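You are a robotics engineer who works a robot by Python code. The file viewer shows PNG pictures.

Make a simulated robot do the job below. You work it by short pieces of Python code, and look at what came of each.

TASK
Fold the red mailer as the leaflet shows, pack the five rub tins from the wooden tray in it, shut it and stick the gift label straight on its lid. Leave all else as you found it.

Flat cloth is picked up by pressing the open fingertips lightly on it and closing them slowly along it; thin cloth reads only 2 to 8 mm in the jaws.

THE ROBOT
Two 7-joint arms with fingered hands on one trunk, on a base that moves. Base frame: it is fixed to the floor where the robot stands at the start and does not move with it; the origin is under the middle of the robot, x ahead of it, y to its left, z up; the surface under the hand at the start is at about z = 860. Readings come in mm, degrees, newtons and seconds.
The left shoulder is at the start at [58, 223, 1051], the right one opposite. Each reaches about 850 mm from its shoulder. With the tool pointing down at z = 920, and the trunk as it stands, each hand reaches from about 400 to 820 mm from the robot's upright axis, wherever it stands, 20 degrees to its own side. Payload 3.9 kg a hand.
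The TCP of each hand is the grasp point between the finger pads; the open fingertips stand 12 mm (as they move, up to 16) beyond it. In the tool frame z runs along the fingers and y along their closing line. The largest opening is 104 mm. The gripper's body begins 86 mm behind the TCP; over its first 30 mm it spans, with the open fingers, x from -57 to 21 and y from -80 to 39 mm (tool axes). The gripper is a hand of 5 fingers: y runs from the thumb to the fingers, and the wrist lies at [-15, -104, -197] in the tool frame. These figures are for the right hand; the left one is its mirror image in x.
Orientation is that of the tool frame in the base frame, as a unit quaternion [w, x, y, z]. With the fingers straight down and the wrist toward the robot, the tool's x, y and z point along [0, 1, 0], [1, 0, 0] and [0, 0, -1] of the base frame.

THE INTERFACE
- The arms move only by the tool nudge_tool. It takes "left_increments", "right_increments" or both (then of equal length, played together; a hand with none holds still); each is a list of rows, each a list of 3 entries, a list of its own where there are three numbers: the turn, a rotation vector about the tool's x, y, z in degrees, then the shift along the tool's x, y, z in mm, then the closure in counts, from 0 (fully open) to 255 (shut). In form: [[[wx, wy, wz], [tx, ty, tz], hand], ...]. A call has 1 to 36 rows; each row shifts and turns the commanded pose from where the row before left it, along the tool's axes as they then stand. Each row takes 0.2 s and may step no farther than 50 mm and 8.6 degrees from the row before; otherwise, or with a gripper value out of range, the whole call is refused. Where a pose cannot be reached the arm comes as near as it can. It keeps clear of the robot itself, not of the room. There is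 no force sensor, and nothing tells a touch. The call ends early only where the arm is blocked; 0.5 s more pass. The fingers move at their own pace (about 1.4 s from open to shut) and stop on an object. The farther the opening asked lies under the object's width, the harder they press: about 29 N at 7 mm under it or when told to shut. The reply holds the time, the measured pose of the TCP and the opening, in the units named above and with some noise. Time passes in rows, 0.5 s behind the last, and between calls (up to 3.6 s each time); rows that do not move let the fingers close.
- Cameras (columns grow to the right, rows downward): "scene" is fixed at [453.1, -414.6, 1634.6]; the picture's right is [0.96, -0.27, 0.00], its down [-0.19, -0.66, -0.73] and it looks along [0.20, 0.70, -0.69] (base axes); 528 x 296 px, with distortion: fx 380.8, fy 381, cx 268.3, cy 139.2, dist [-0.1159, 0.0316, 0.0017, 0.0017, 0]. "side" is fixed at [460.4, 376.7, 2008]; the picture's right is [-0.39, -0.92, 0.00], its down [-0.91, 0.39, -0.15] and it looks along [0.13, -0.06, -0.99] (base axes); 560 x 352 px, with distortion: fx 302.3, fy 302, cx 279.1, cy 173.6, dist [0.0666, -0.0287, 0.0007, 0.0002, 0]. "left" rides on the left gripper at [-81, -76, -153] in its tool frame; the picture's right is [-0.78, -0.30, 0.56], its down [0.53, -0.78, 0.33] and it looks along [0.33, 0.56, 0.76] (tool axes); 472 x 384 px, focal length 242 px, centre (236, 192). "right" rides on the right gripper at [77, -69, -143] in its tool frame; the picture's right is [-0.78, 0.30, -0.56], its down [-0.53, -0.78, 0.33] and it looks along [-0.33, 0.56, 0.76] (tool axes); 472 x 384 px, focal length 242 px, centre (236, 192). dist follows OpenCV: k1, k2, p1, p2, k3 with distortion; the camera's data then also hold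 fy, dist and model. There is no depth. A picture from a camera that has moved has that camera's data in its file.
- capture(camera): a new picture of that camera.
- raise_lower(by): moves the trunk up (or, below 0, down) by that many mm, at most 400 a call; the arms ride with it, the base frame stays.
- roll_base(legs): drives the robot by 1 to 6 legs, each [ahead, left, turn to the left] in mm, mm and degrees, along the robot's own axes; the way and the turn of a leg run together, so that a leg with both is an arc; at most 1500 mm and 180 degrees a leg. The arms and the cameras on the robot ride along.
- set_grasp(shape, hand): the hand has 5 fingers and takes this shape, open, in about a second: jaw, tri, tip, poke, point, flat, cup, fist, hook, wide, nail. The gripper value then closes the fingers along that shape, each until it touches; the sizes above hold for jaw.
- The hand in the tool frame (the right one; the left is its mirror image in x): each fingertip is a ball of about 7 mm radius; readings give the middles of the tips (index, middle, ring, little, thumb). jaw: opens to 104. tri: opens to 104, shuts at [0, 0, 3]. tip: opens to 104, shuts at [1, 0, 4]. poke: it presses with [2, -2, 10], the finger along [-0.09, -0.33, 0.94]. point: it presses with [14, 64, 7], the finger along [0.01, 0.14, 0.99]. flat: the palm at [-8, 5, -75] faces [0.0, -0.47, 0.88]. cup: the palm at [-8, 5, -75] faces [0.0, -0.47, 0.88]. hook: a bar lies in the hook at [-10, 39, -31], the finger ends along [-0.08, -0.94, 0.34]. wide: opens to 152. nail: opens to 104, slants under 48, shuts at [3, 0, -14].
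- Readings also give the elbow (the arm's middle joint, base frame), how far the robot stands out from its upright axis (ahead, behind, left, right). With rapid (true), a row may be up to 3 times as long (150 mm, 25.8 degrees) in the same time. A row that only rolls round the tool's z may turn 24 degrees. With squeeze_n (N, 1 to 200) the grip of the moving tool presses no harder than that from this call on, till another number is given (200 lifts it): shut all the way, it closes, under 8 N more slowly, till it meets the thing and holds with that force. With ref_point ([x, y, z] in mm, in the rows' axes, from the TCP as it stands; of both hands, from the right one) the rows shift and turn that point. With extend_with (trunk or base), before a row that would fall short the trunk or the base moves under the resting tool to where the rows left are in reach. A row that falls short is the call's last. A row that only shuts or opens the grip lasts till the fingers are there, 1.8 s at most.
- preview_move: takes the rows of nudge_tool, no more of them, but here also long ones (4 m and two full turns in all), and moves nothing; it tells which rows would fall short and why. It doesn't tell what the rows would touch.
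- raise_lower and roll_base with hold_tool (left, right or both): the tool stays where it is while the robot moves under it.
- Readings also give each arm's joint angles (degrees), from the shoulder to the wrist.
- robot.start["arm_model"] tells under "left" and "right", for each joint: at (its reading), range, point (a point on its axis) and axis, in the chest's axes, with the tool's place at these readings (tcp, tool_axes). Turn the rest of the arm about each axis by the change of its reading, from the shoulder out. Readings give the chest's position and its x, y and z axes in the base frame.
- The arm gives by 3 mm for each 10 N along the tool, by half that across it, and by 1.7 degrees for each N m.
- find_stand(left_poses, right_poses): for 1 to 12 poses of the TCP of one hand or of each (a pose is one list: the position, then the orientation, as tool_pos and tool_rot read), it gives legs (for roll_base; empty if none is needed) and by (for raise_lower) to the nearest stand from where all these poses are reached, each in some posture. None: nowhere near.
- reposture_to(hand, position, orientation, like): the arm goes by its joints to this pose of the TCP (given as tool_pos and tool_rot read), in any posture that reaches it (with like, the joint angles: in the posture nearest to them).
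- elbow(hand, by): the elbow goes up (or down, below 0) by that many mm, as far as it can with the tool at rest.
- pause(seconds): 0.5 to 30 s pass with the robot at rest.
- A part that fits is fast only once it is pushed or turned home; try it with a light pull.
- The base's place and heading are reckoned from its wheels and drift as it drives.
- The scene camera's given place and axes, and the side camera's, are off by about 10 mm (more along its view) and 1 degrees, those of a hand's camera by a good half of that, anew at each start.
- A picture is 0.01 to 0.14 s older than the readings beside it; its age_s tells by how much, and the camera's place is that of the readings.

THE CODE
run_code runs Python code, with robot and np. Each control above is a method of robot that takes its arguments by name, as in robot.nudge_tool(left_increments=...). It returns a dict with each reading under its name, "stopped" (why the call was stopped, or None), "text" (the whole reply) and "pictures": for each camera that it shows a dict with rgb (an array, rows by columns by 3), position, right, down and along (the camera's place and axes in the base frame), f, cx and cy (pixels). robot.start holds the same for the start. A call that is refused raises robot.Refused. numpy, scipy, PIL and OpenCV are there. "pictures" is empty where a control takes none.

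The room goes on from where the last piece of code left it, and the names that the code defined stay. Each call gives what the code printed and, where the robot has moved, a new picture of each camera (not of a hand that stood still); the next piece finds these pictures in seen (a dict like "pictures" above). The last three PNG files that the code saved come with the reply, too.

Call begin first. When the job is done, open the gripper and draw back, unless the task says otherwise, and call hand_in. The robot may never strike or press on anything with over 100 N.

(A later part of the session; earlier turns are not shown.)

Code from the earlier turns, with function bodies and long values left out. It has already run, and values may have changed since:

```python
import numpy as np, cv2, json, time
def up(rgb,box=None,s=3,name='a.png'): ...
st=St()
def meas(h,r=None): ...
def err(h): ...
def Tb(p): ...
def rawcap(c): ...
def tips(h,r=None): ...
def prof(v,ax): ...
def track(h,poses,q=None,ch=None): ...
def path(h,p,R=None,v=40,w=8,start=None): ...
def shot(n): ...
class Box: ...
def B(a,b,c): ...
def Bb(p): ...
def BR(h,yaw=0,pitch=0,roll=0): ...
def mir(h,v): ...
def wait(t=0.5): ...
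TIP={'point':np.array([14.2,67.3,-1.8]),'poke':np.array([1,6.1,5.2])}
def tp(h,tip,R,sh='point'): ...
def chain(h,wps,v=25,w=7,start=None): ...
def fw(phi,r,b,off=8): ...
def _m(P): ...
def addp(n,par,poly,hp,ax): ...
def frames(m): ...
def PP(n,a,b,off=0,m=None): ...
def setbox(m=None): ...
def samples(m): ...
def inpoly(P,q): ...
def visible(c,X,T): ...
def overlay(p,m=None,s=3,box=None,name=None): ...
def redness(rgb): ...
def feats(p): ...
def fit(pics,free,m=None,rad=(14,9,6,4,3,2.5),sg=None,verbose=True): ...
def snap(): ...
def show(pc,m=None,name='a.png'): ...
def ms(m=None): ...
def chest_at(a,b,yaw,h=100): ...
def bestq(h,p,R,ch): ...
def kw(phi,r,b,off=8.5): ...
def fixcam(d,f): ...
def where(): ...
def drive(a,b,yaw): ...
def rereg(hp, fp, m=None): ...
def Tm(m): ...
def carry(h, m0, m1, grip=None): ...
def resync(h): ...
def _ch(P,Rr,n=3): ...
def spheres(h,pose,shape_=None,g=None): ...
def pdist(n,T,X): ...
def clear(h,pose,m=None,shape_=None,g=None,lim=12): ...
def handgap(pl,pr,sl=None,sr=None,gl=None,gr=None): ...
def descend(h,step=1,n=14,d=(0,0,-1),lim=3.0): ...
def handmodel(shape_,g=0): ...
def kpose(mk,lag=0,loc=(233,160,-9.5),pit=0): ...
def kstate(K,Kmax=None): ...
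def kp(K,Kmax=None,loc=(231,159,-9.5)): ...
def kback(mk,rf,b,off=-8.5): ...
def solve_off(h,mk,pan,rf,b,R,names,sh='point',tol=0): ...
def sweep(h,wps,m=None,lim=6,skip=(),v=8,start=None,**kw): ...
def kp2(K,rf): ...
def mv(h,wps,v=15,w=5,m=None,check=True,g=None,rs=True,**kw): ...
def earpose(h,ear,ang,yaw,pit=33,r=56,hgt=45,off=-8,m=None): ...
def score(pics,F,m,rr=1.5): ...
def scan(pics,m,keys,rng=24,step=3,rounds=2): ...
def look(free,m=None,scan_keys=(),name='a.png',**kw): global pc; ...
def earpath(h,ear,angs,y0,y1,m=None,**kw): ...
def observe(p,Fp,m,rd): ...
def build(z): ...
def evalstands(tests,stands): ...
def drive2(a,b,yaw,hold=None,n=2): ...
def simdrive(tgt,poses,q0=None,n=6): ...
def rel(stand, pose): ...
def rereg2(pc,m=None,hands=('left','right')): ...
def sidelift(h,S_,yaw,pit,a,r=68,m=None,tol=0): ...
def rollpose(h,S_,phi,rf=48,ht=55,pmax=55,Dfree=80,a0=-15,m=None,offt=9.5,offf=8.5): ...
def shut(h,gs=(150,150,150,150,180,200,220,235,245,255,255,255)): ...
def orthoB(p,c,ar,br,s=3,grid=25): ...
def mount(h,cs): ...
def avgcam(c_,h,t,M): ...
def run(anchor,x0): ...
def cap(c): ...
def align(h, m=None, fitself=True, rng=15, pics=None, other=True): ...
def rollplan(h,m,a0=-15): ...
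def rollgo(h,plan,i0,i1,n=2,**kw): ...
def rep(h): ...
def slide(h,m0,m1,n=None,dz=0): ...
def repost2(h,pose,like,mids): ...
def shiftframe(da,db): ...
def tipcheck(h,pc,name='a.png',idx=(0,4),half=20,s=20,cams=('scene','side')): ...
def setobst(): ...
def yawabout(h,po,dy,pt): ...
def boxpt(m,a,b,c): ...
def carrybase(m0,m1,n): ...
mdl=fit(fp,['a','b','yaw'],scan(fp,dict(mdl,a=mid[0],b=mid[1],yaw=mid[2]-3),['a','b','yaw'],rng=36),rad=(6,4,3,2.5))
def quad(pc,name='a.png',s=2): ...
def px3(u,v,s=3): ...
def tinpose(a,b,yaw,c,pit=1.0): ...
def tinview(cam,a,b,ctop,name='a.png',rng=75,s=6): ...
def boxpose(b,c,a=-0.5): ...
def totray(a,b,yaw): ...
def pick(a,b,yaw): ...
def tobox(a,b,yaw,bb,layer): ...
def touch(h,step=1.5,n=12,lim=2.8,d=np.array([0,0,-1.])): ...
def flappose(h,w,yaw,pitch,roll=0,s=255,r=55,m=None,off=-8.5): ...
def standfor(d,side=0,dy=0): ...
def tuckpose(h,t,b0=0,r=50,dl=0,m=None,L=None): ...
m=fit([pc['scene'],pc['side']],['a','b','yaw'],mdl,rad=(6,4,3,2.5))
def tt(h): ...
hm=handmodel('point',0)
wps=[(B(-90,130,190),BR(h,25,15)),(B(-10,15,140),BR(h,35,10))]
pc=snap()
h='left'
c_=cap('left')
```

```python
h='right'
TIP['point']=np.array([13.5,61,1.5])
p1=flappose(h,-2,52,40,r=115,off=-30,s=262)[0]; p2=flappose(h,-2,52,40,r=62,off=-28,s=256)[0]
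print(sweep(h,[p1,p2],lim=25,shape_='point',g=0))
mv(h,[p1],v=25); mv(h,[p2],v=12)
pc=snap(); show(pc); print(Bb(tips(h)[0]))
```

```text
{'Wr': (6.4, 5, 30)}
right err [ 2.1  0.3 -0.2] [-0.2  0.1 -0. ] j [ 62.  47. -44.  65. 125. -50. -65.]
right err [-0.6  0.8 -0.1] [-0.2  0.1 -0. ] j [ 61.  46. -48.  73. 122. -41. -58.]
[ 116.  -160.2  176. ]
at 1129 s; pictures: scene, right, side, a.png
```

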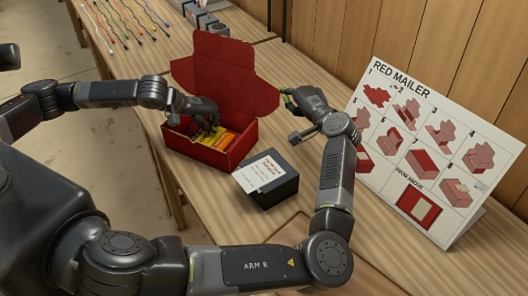

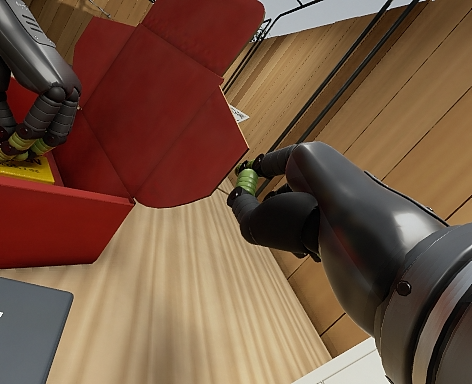

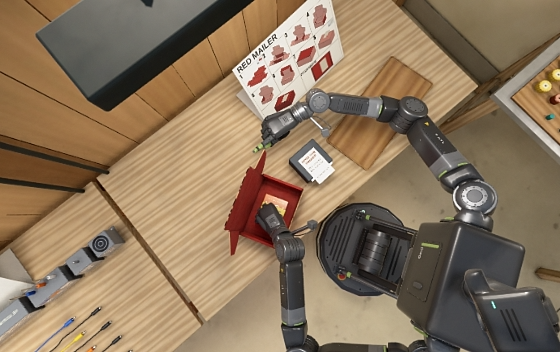

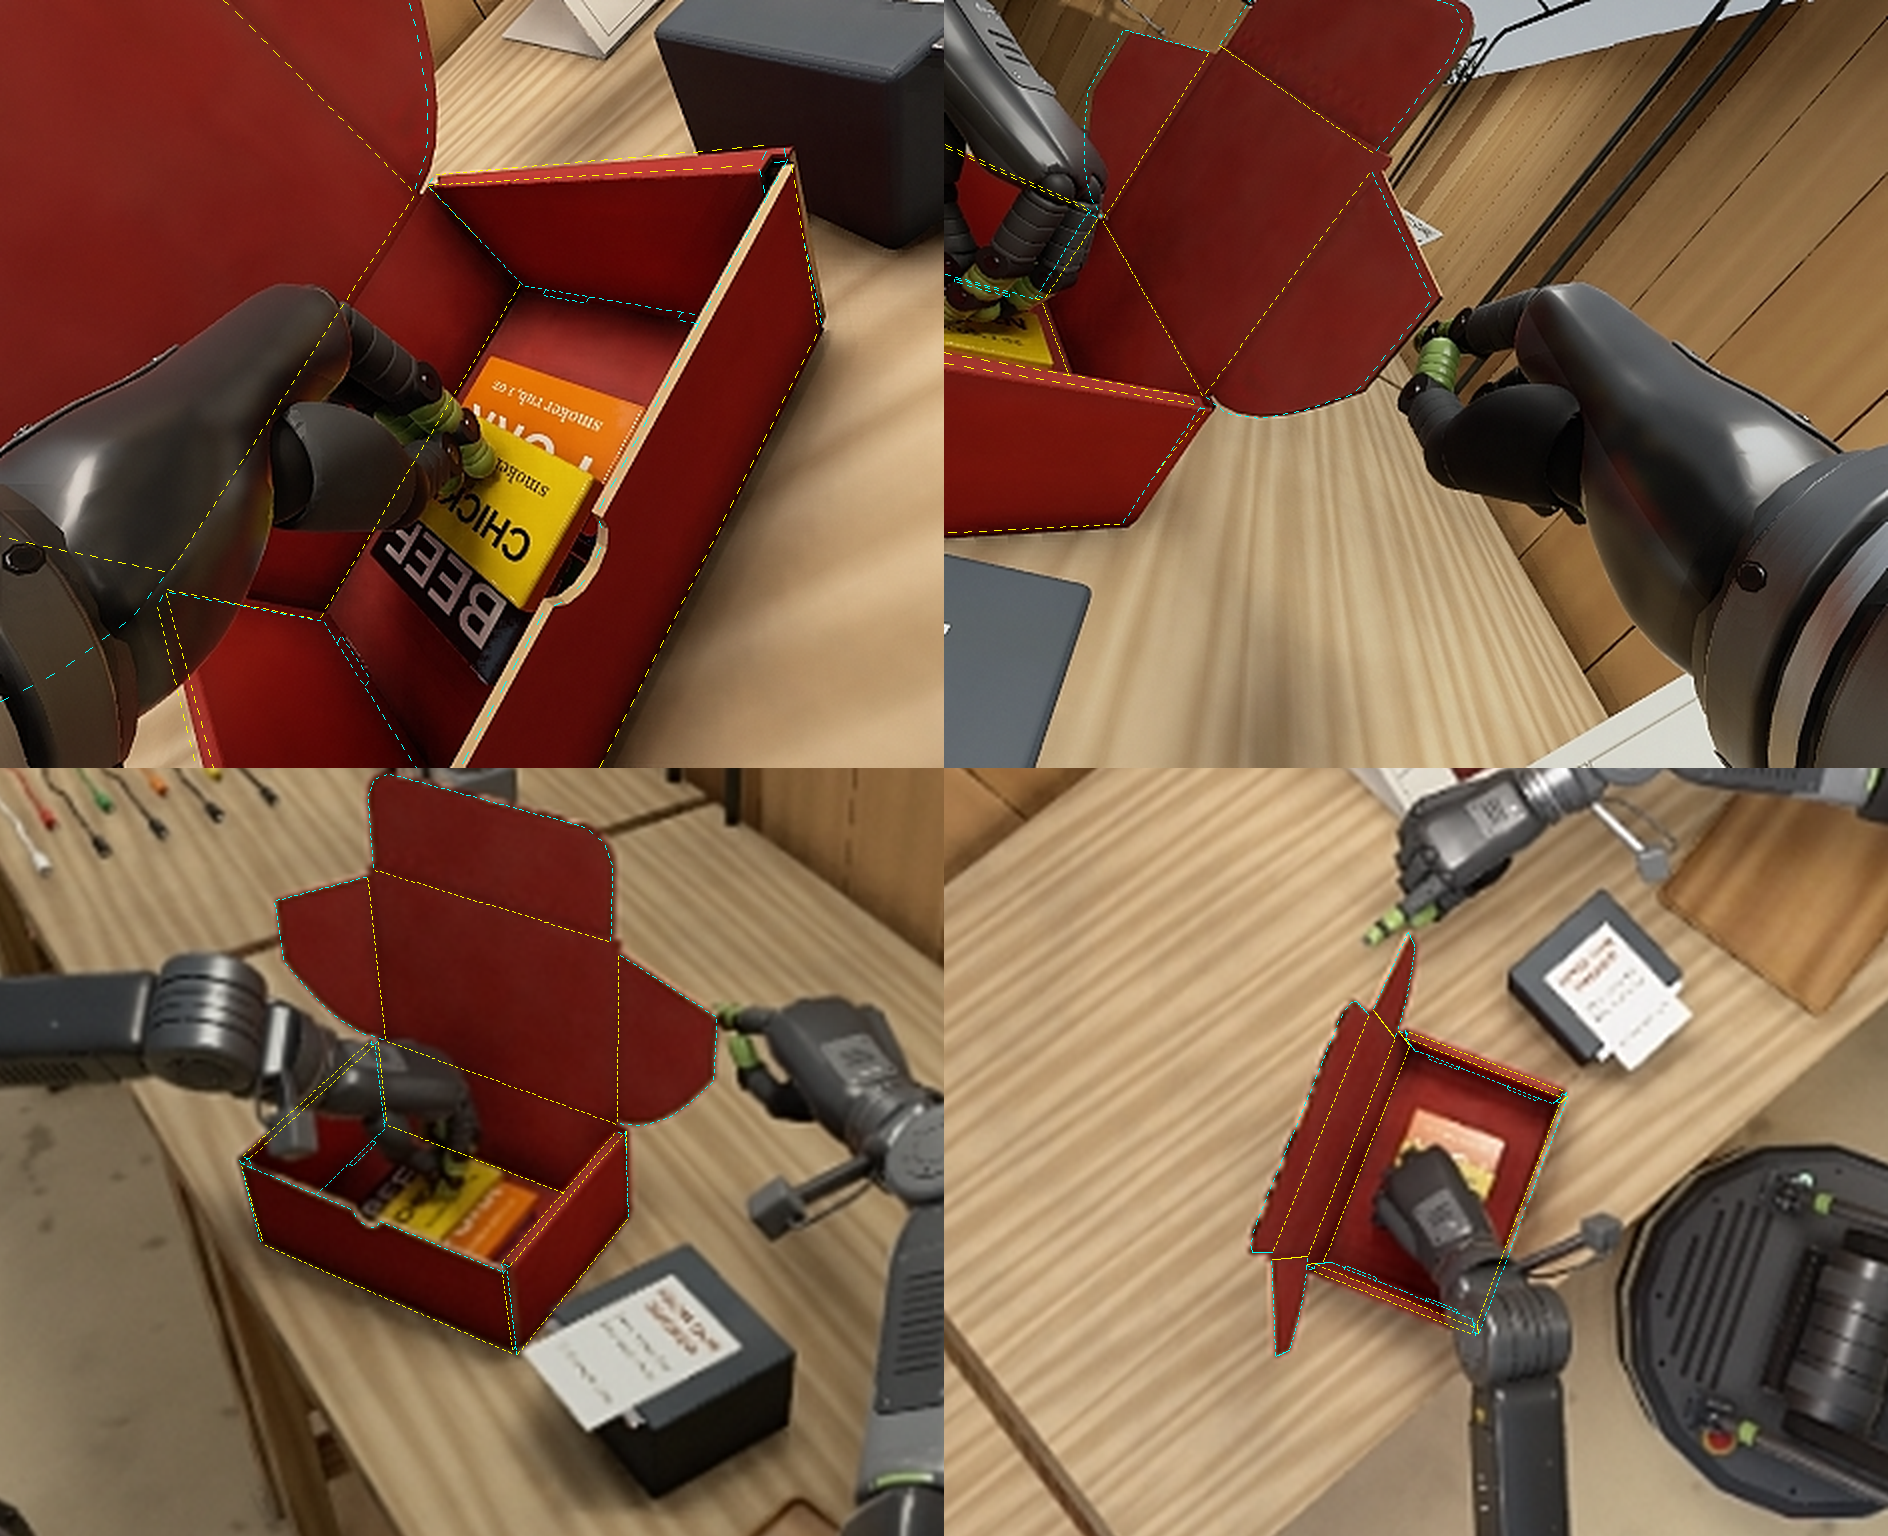

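```python
m00=dict(mdl)
wps=[flappose(h,w,52,40,r=r_,off=o,s=254,m=m00)[0] for w,r_,o in ((-2,52,-26),(10,52,-18),(25,52,-13),(40,52,-9.5),(50,52,-8.5),(60,52,-8.5))]
mv(h,wps,v=8)
pc=snap(); m=dict(mdl,Wr=60); P3=[pc['scene'],pc['side'],pc['left']]
m=fit(P3,['a','b','yaw','K','L','Wr','Wl'],scan(P3,m,['L','Wr'],rng=24),rad=(6,4,3,2.5)); show(pc,m); rep(h)
```

```text
right err [ 2.2 -1.6  0.2] [-0.1  0.5 -0.4] j [ 56.  57. -52.  95. 117. -30. -46.]
fit {'a': 9.0, 'b': -143.8, 'yaw': 28.3, 'K': 89.1, 'L': 8.7, 'Wr': 30.9, 'Wl': 22.1} n [434, 324, 273] med 0.5
right err [ 0.4 -2.7  0.2] w 0.0 tips [[47.2, -135.2, 185.1], [8.1, -222.0, 181.9], [16.5, -166.1, 183.1]]
at 1132 s; pictures: scene, right, side, a.png
```

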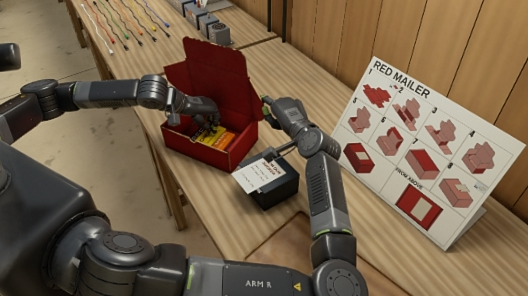

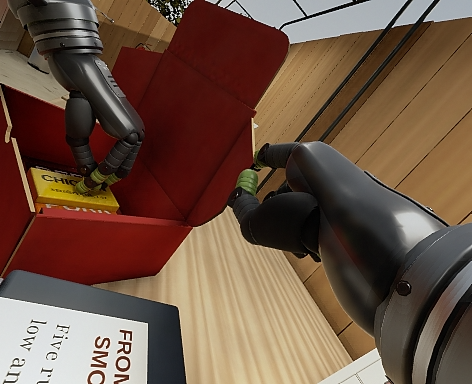

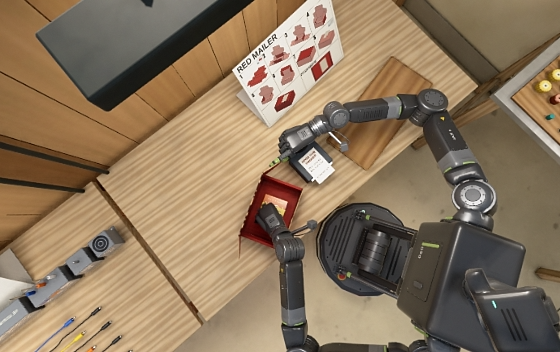

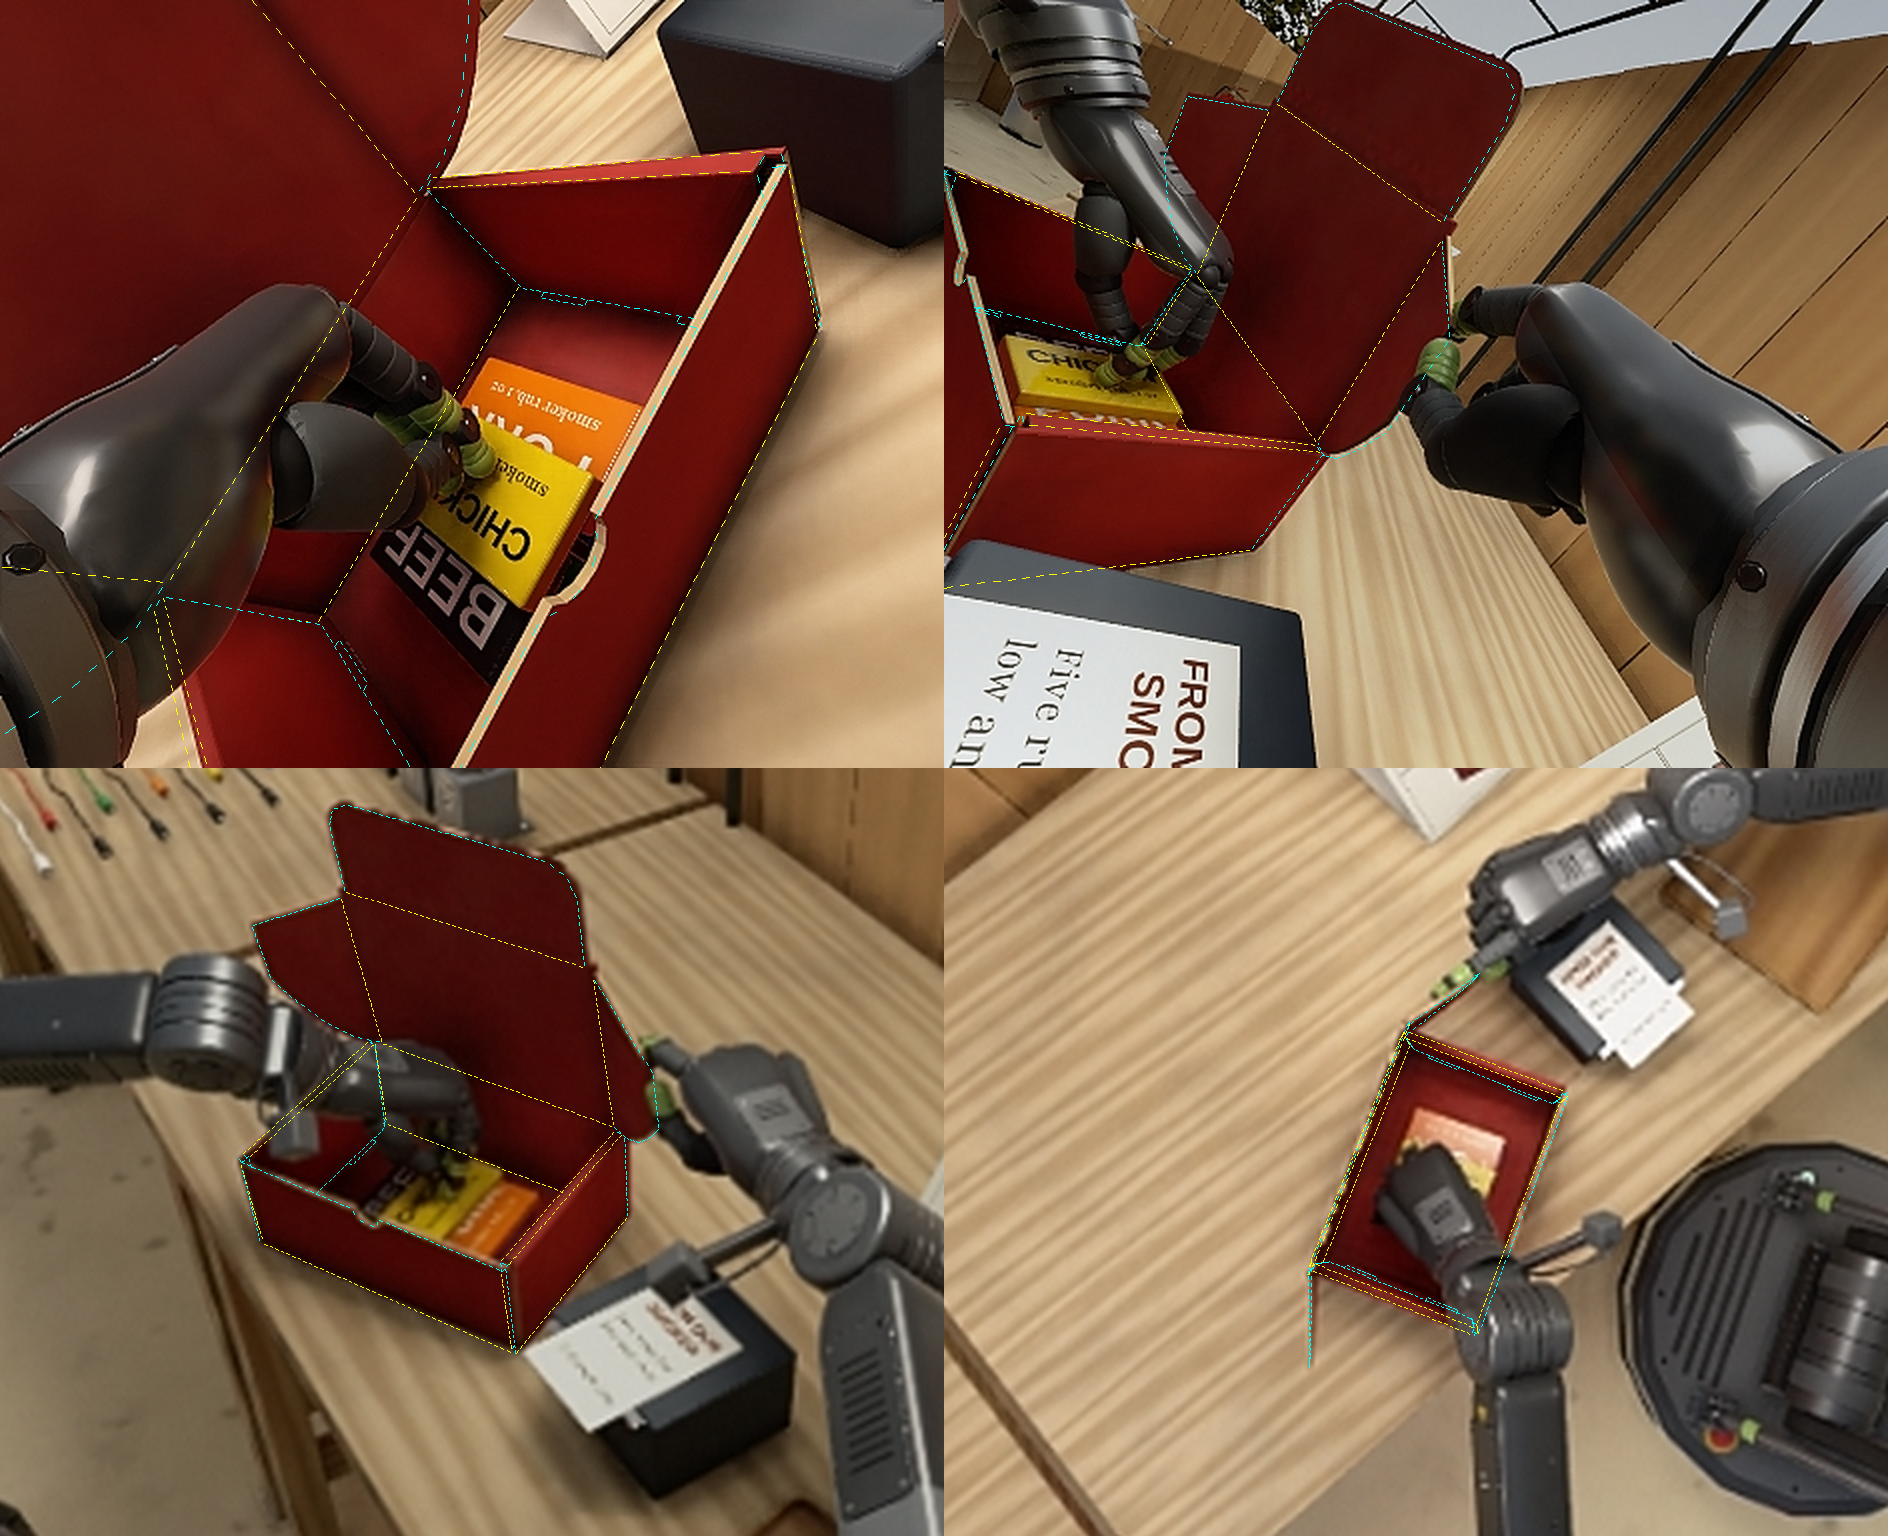

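```python
print(tt('right'), err('right'))
up(pc['right']['rgb'],box=(140,120,300,270),s=7,name='a.png'); up(pc['left']['rgb'],box=(170,40,270,130),s=9,name='b.png'); up(pc['side']['rgb'],box=(245,130,325,205),s=12,name='c.png')
m2=fit([pc['right']],['a','b','L','Wr'],m,rad=(6,4,3,2.5)); print(clear(h,meas(h),m,shape_='point',g=0))
```

```text
[[ 13.   65.3  -1. ]
 [-10.3  -7.4 -58. ]
 [-25.2  -8.7 -62.8]
 [-37.   -8.9 -67.4]
 [ 17.8  30.8 -27.2]] (array([ 2.2, -1.6,  0.2]), array([-0.1,  0.5, -0.4]))
fit {'a': 9.9, 'b': -145.8, 'L': 9.8, 'Wr': 34.7} n [335] med 0.97
{'Wr': (-5.1, 6)}
at 1132 s; pictures: a.png, b.png, c.png
```

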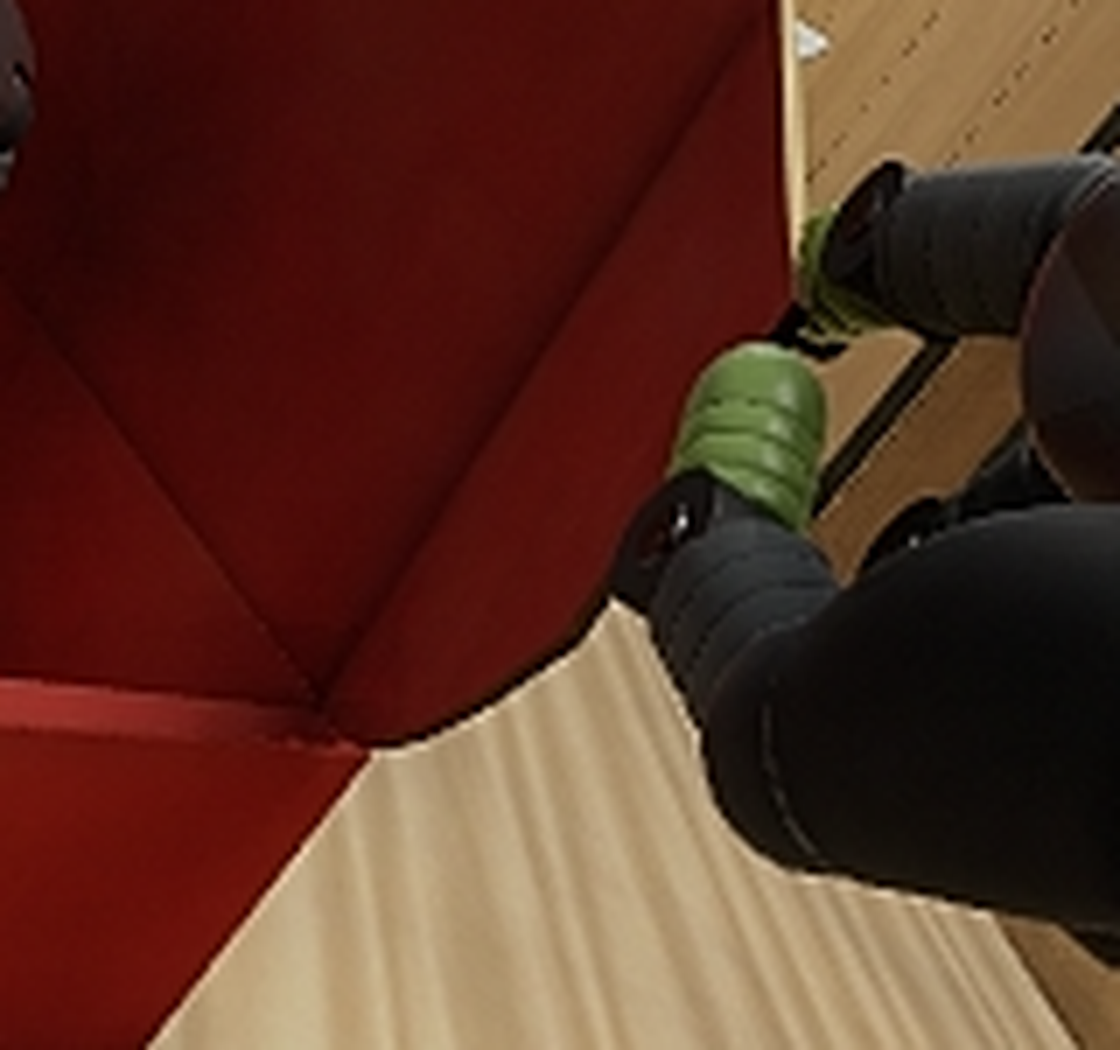

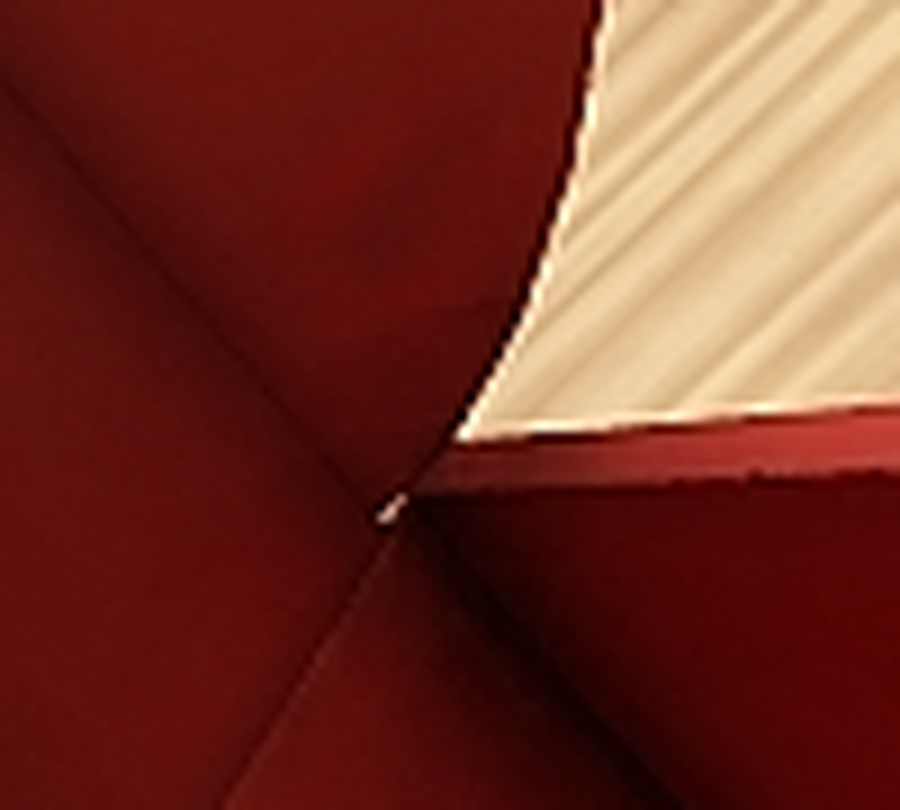

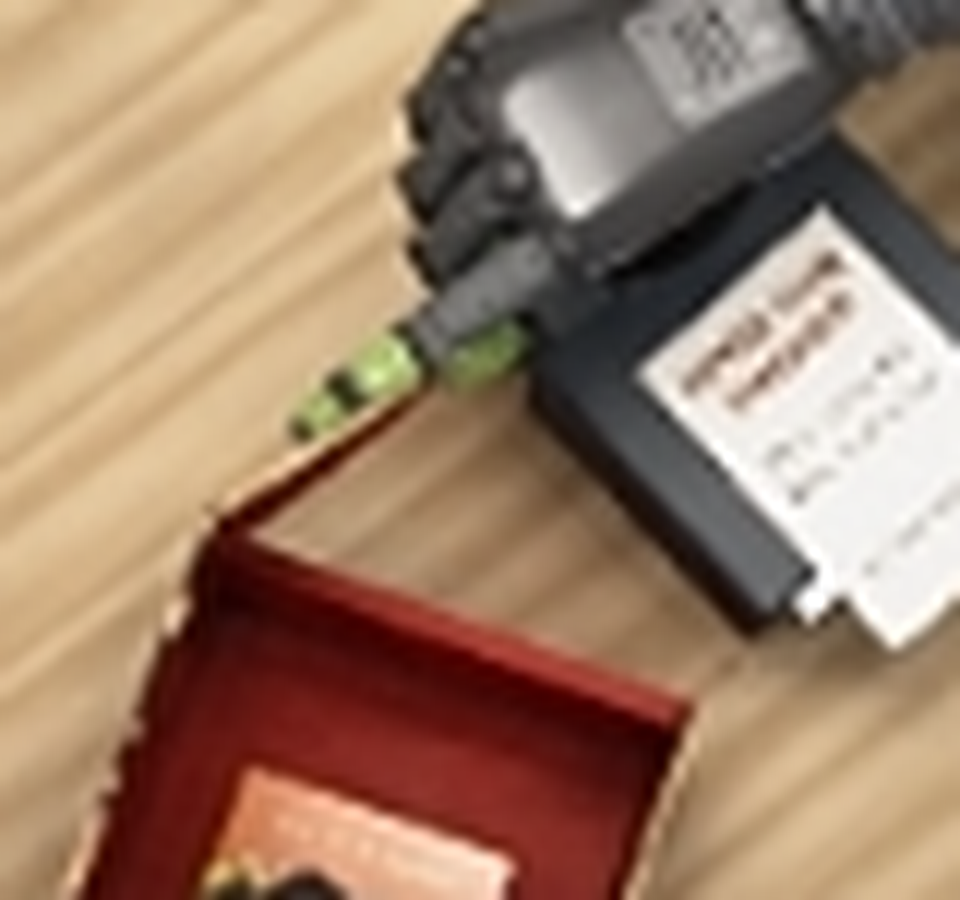

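```python
m1=dict(m,L=9.5,Wr=34); m1.update(a=m00['a']+.5,b=m00['b']+.5)
print(Bb(PP('Wr',254,-170.5,0,m1)), Bb(tips(h)[0]), Bb(tips(h)[4]))
for w,y,pit,r_,o in ((35,62,36,58,-12),(35,68,36,58,-10),(45,68,36,58,-9),(55,68,36,58,-8.5),(70,64,36,57,-8.5),(90,56,38,56,-8.5)):
    po,m_=flappose(h,w,y,pit,r=r_,off=o,s=252,m=m1); print(w,y,Bb(po[0]+po[1]@TIP['point']),clear(h,po,m_,shape_='point',g=0,lim=10),'wrist',Tb(po[0]+po[1]@[-15,-104,-197]))
```

```text
[  23.  -158.2  171.5] [  47.2 -135.2  185.1] [  16.5 -166.1  183.1]
35 62 [  39.3 -154.   171.9] {'Wr': (3.3, 9)} wrist [ 147.1 -513.   237.5]
35 68 [  37.6 -152.8  171.7] {'Wr': (1.2, 9)} wrist [ 171.1 -508.2  237.3]
45 68 [  28.2 -146.9  170.2] {'Wr': (0.1, 9)} wrist [ 160.  -507.5  235.8]
55 68 [  20.3 -139.8  169. ] {'Wr': (-0.5, 9)} wrist [ 149.7 -505.   234.7]
70 64 [  12.4 -127.   167.9] {'Wr': (-0.6, 9)} wrist [ 119.4 -500.8  233.5]
90 56 [   7.1 -108.   167.1] {'Wr': (-0.7, 9)} wrist [  70.5 -491.7  223.9]
at 1132 s; pictures: none, as the robot has not moved
```

```python
wps=[flappose(h,w,y,pit,r=r_,off=o,s=252,m=m1)[0] for w,y,pit,r_,o in ((35,60,38,56,-13),(35,68,36,56,-10),(45,68,36,56,-9),(55,68,36,56,-8.5),(62,67,36,56,-8.5))]
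mv(h,wps,v=6,w=3)
def lookW(k,wg,name='a.png',cams=('scene','side','left','right'),m=None):
    pc=snap(); m=dict(m or m1); m[k]=wg; P3=[pc[c] for c in cams]
    m=fit(P3,['a','b','yaw','K','L','Wr','Wl'],scan(P3,m,['L',k],rng=24),rad=(6,4,3,2.5)); show(pc,m,name); return pc,m
pc,m=lookW('Wr',58); rep(h); print(tt(h)[0])
```

```text
right err [ 1.6 -0.1  1.1] [ 0.1  0.3 -0.1] j [ 58.  52. -48.  84. 127. -52. -61.]
fit {'a': 9.2, 'b': -144.0, 'yaw': 28.4, 'K': 90.6, 'L': 10.4, 'Wr': 56.1, 'Wl': 20.7} n [429, 269, 275, 374] med 0.5
right err [ 1.1 -1.2  1.1] w 0.0 tips [[18.8, -134.0, 172.2], [5.3, -227.1, 177.5], [-0.8, -170.5, 174.6]]
[13.8 62.8  0.1]
at 1135 s; pictures: scene, right, side, a.png
```

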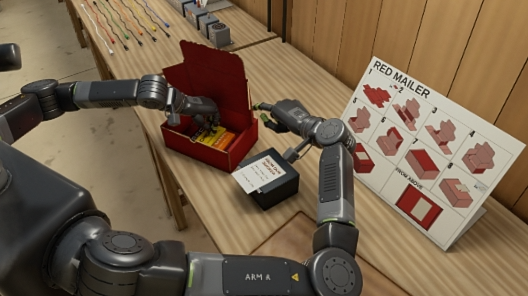

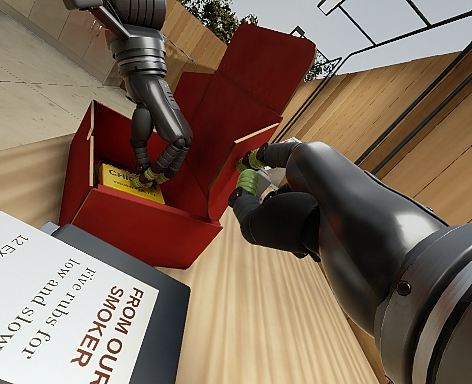

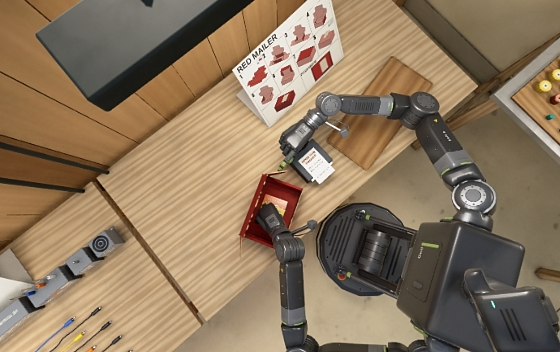

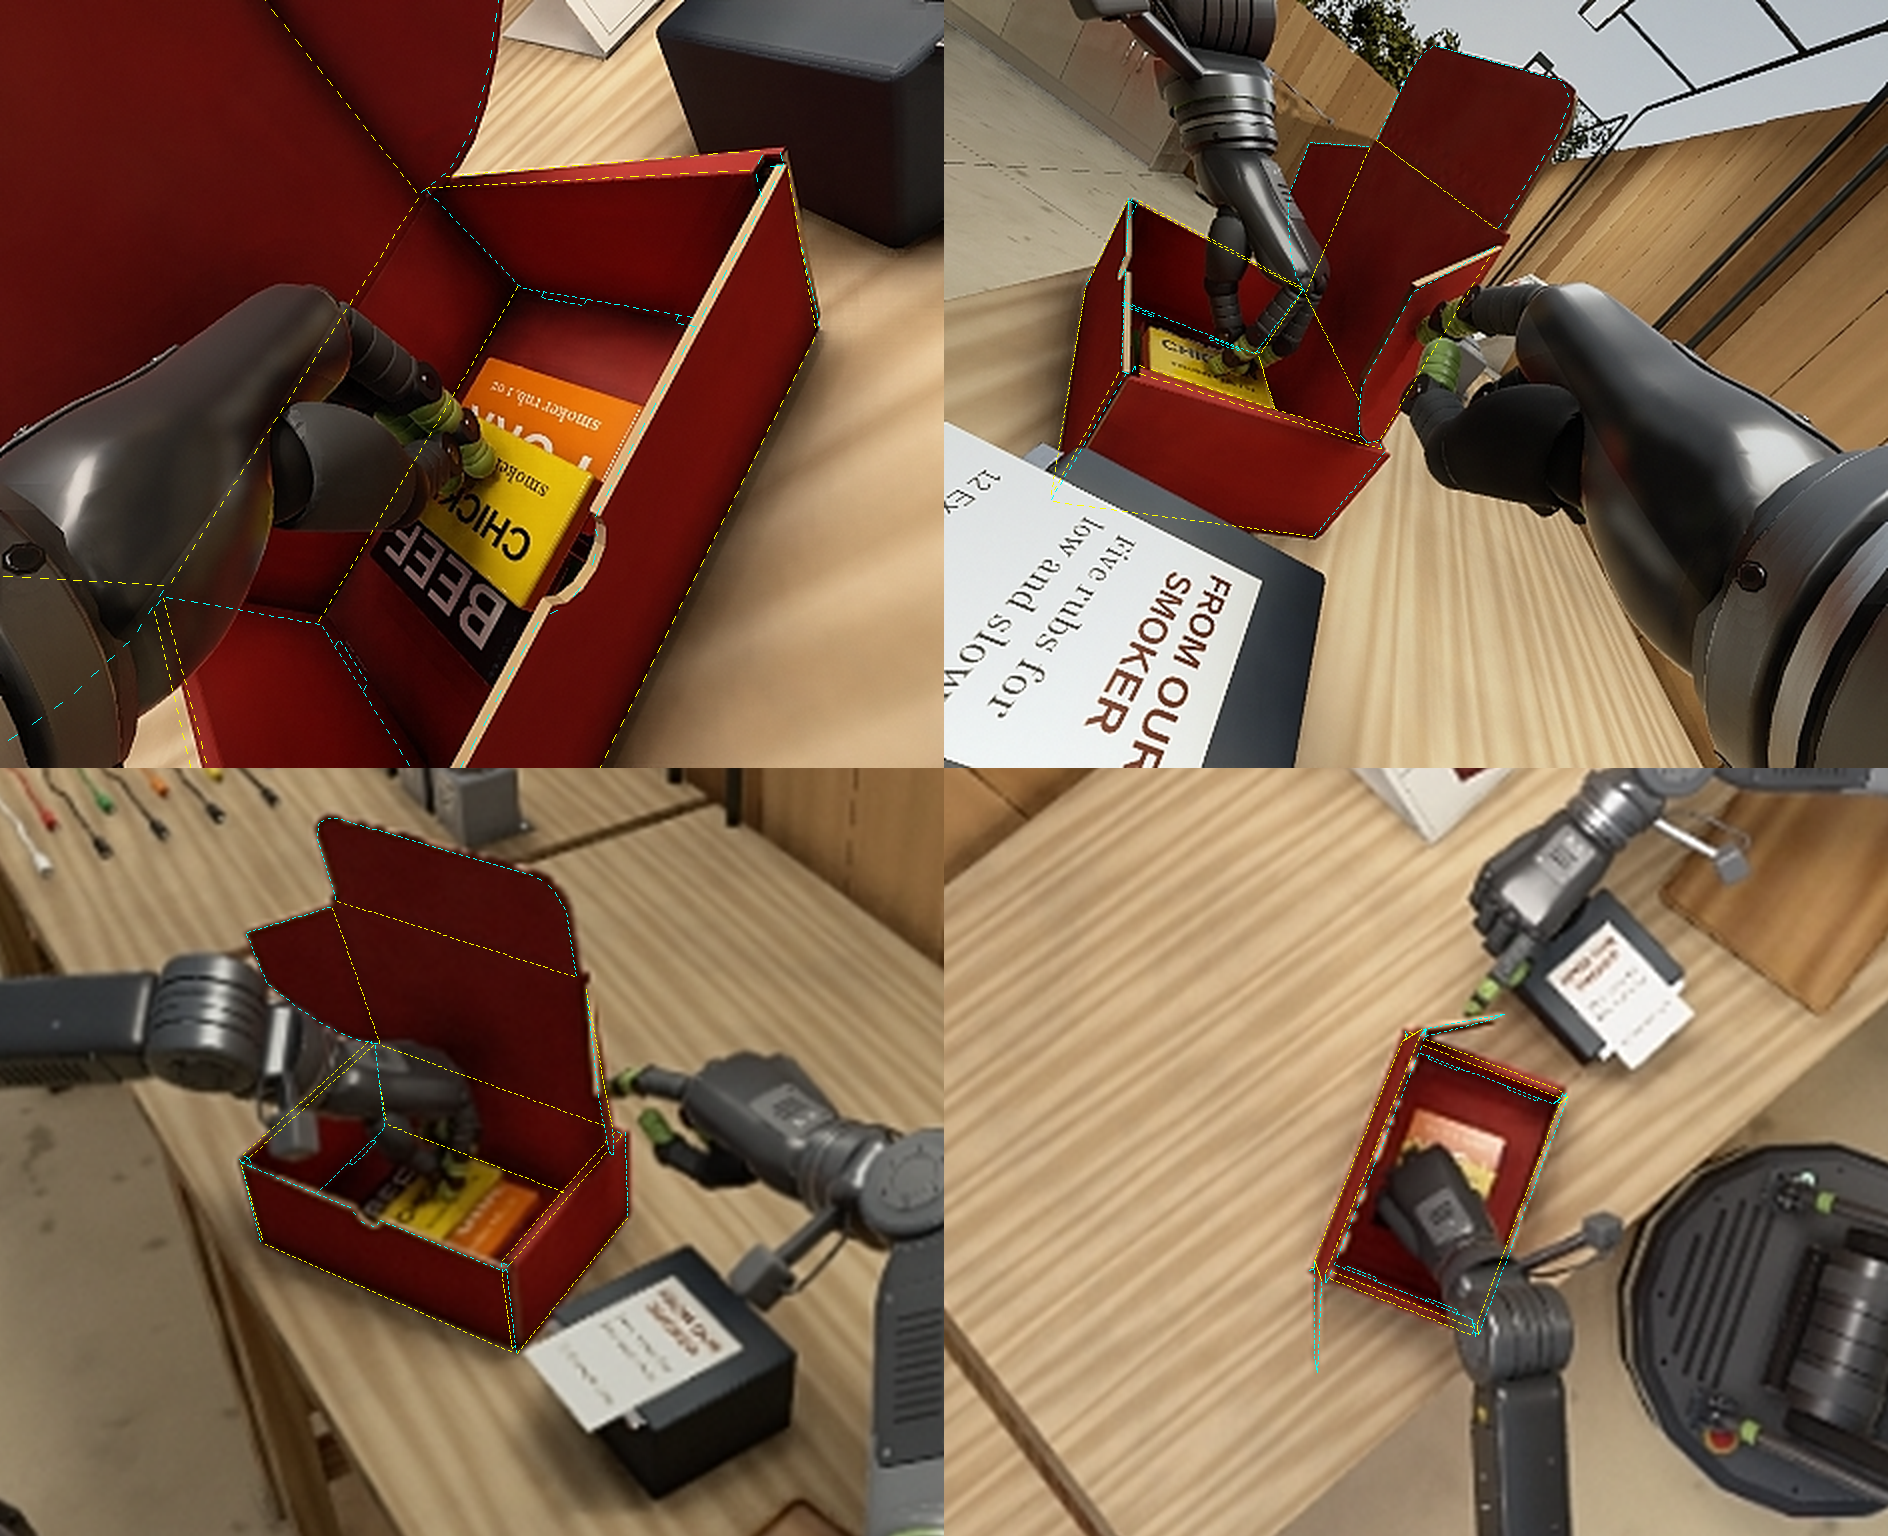

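```python
TIP['point']=np.array([14.,63,0])
wps=[flappose(h,w,y,37,r=52,off=-8.5,s=254,m=dict(m1,L=L_))[0] for w,y,L_ in ((66,67,10),(76,65,9),(86,62,7),(97,58,5))]
mv(h,wps,v=6,w=3)
pc,m=lookW('Wr',92); rep(h); print(tt(h)[0])
```

```text
right err [ 2.  -0.4  0.9] [ 0.2  0.3 -0.1] j [ 58.  55. -53.  97. 116. -34. -46.]
fit {'a': 8.8, 'b': -144.5, 'yaw': 28.6, 'K': 90.8, 'L': 4.4, 'Wr': 93.2, 'Wl': 20.8} n [417, 315, 286, 420] med 0.59
right err [ 1.1 -1.7  0.9] w 0.0 tips [[18.6, -104.1, 175.0], [-9.2, -193.8, 179.1], [-6.3, -136.8, 177.1]]
[13.8 62.2  0.3]
at 1137 s; pictures: scene, right, side, a.png
```

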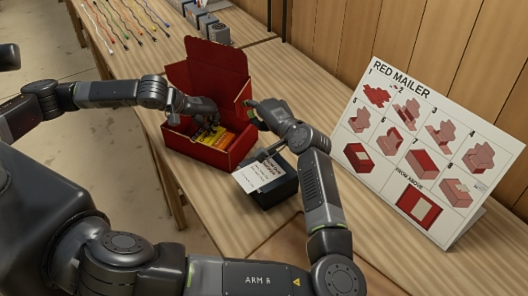

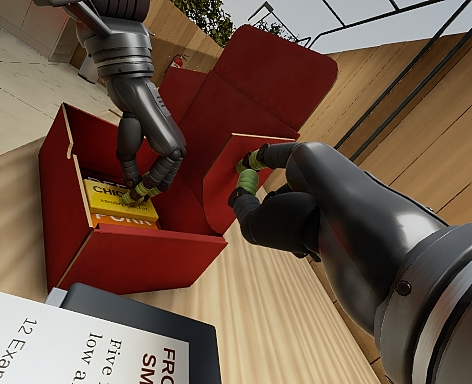

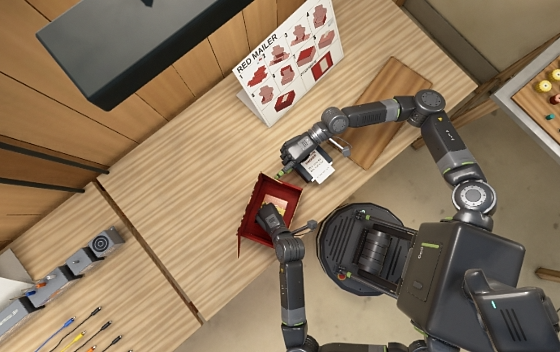

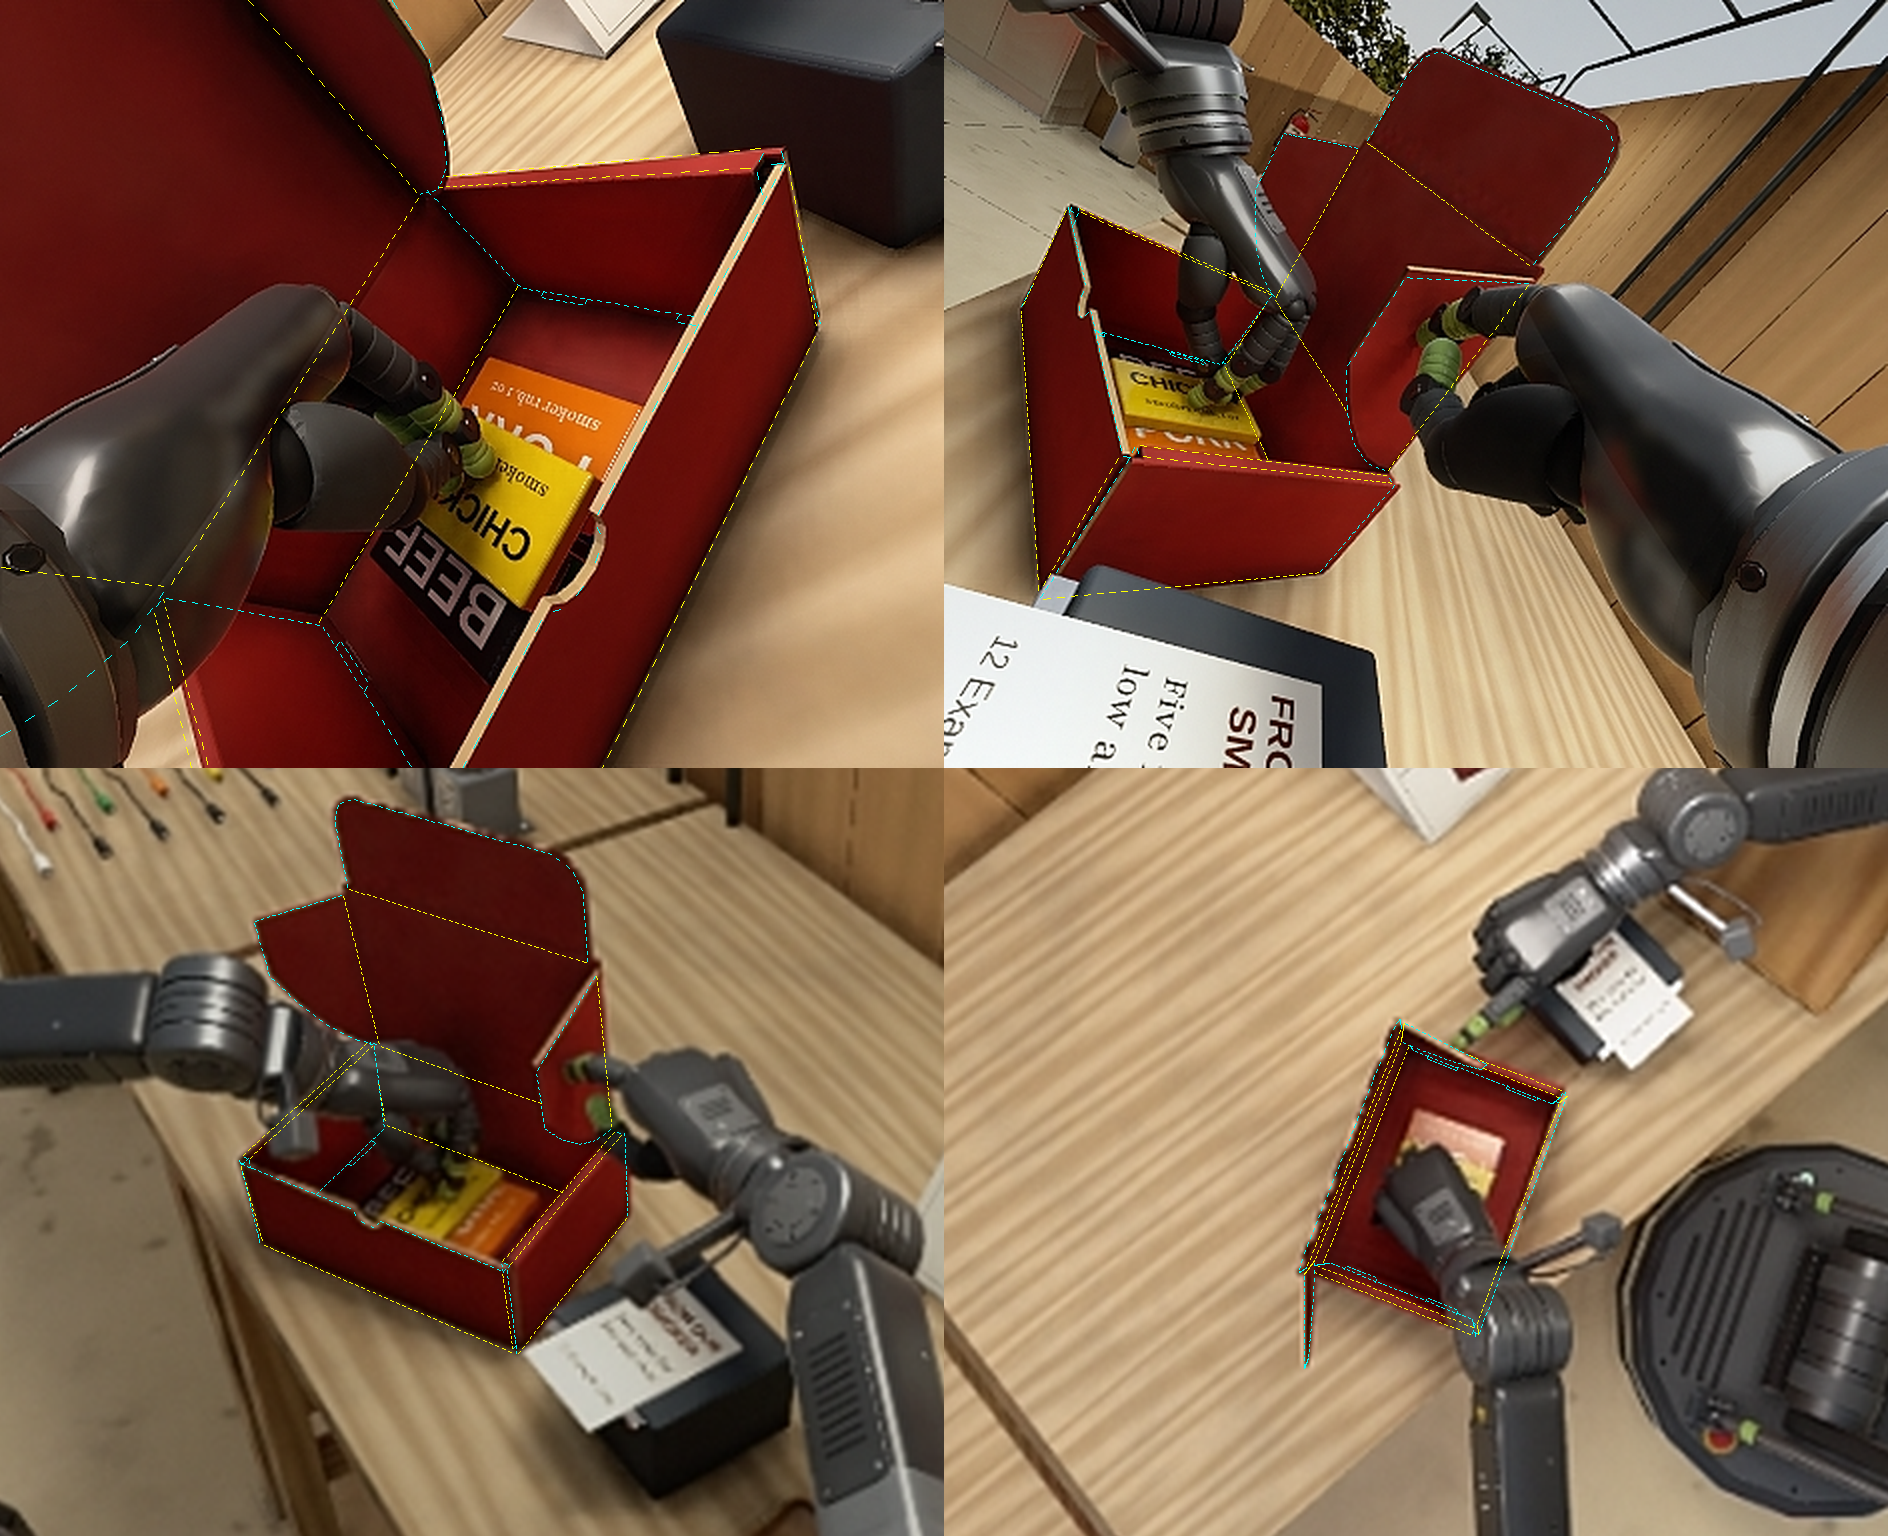

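```python
wps=[flappose(h,w,y,37,r=52,off=-8.5,s=254,m=dict(m1,L=L_))[0] for w,y,L_ in ((106,55,4),(115,52,3.5),(124,50,3))]
mv(h,wps,v=6,w=3)
pc,m=lookW('Wr',118,'b.png'); rep(h)
wps=[flappose(h,w,y,37,r=52,off=o,s=254,m=dict(m1,L=L_))[0] for w,y,L_,o in ((110,53,2,-8.5),(95,56,1,-8.5),(80,58,0,-8.5),(70,58,0,-25))]
mv(h,wps,v=8,w=3)
pc,m=lookW('Wr',80,m=dict(m1,L=0))
```

```text
right err [-0.2 -0.8  0.7] [0.4 0.3 0.1] j [ 66.  57. -66. 105.  92. -21. -16.]
fit {'a': 10.4, 'b': -145.5, 'yaw': 28.9, 'K': 90.9, 'L': 0.9, 'Wr': 124.0, 'Wl': 20.4} n [369, 362, 263, 429] med 0.56
right err [-0.7 -0.4  0.7] w 96.1 tips [[24.5, -78.6, 177.1], [-15.1, -163.7, 181.0], [-4.6, -107.7, 179.1]]
right err [-0.1 -0.8  1.3] [ 0.1  0.2 -0.1] j [ 59.  56. -52.  89. 124. -40. -54.]
fit {'a': 9.3, 'b': -144.4, 'yaw': 28.7, 'K': 88.8, 'L': 2.4, 'Wr': 78.5, 'Wl': 22.3} n [449, 383, 271, 382] med 0.5
at 1141 s; pictures: scene, right, side, b.png, a.png
```

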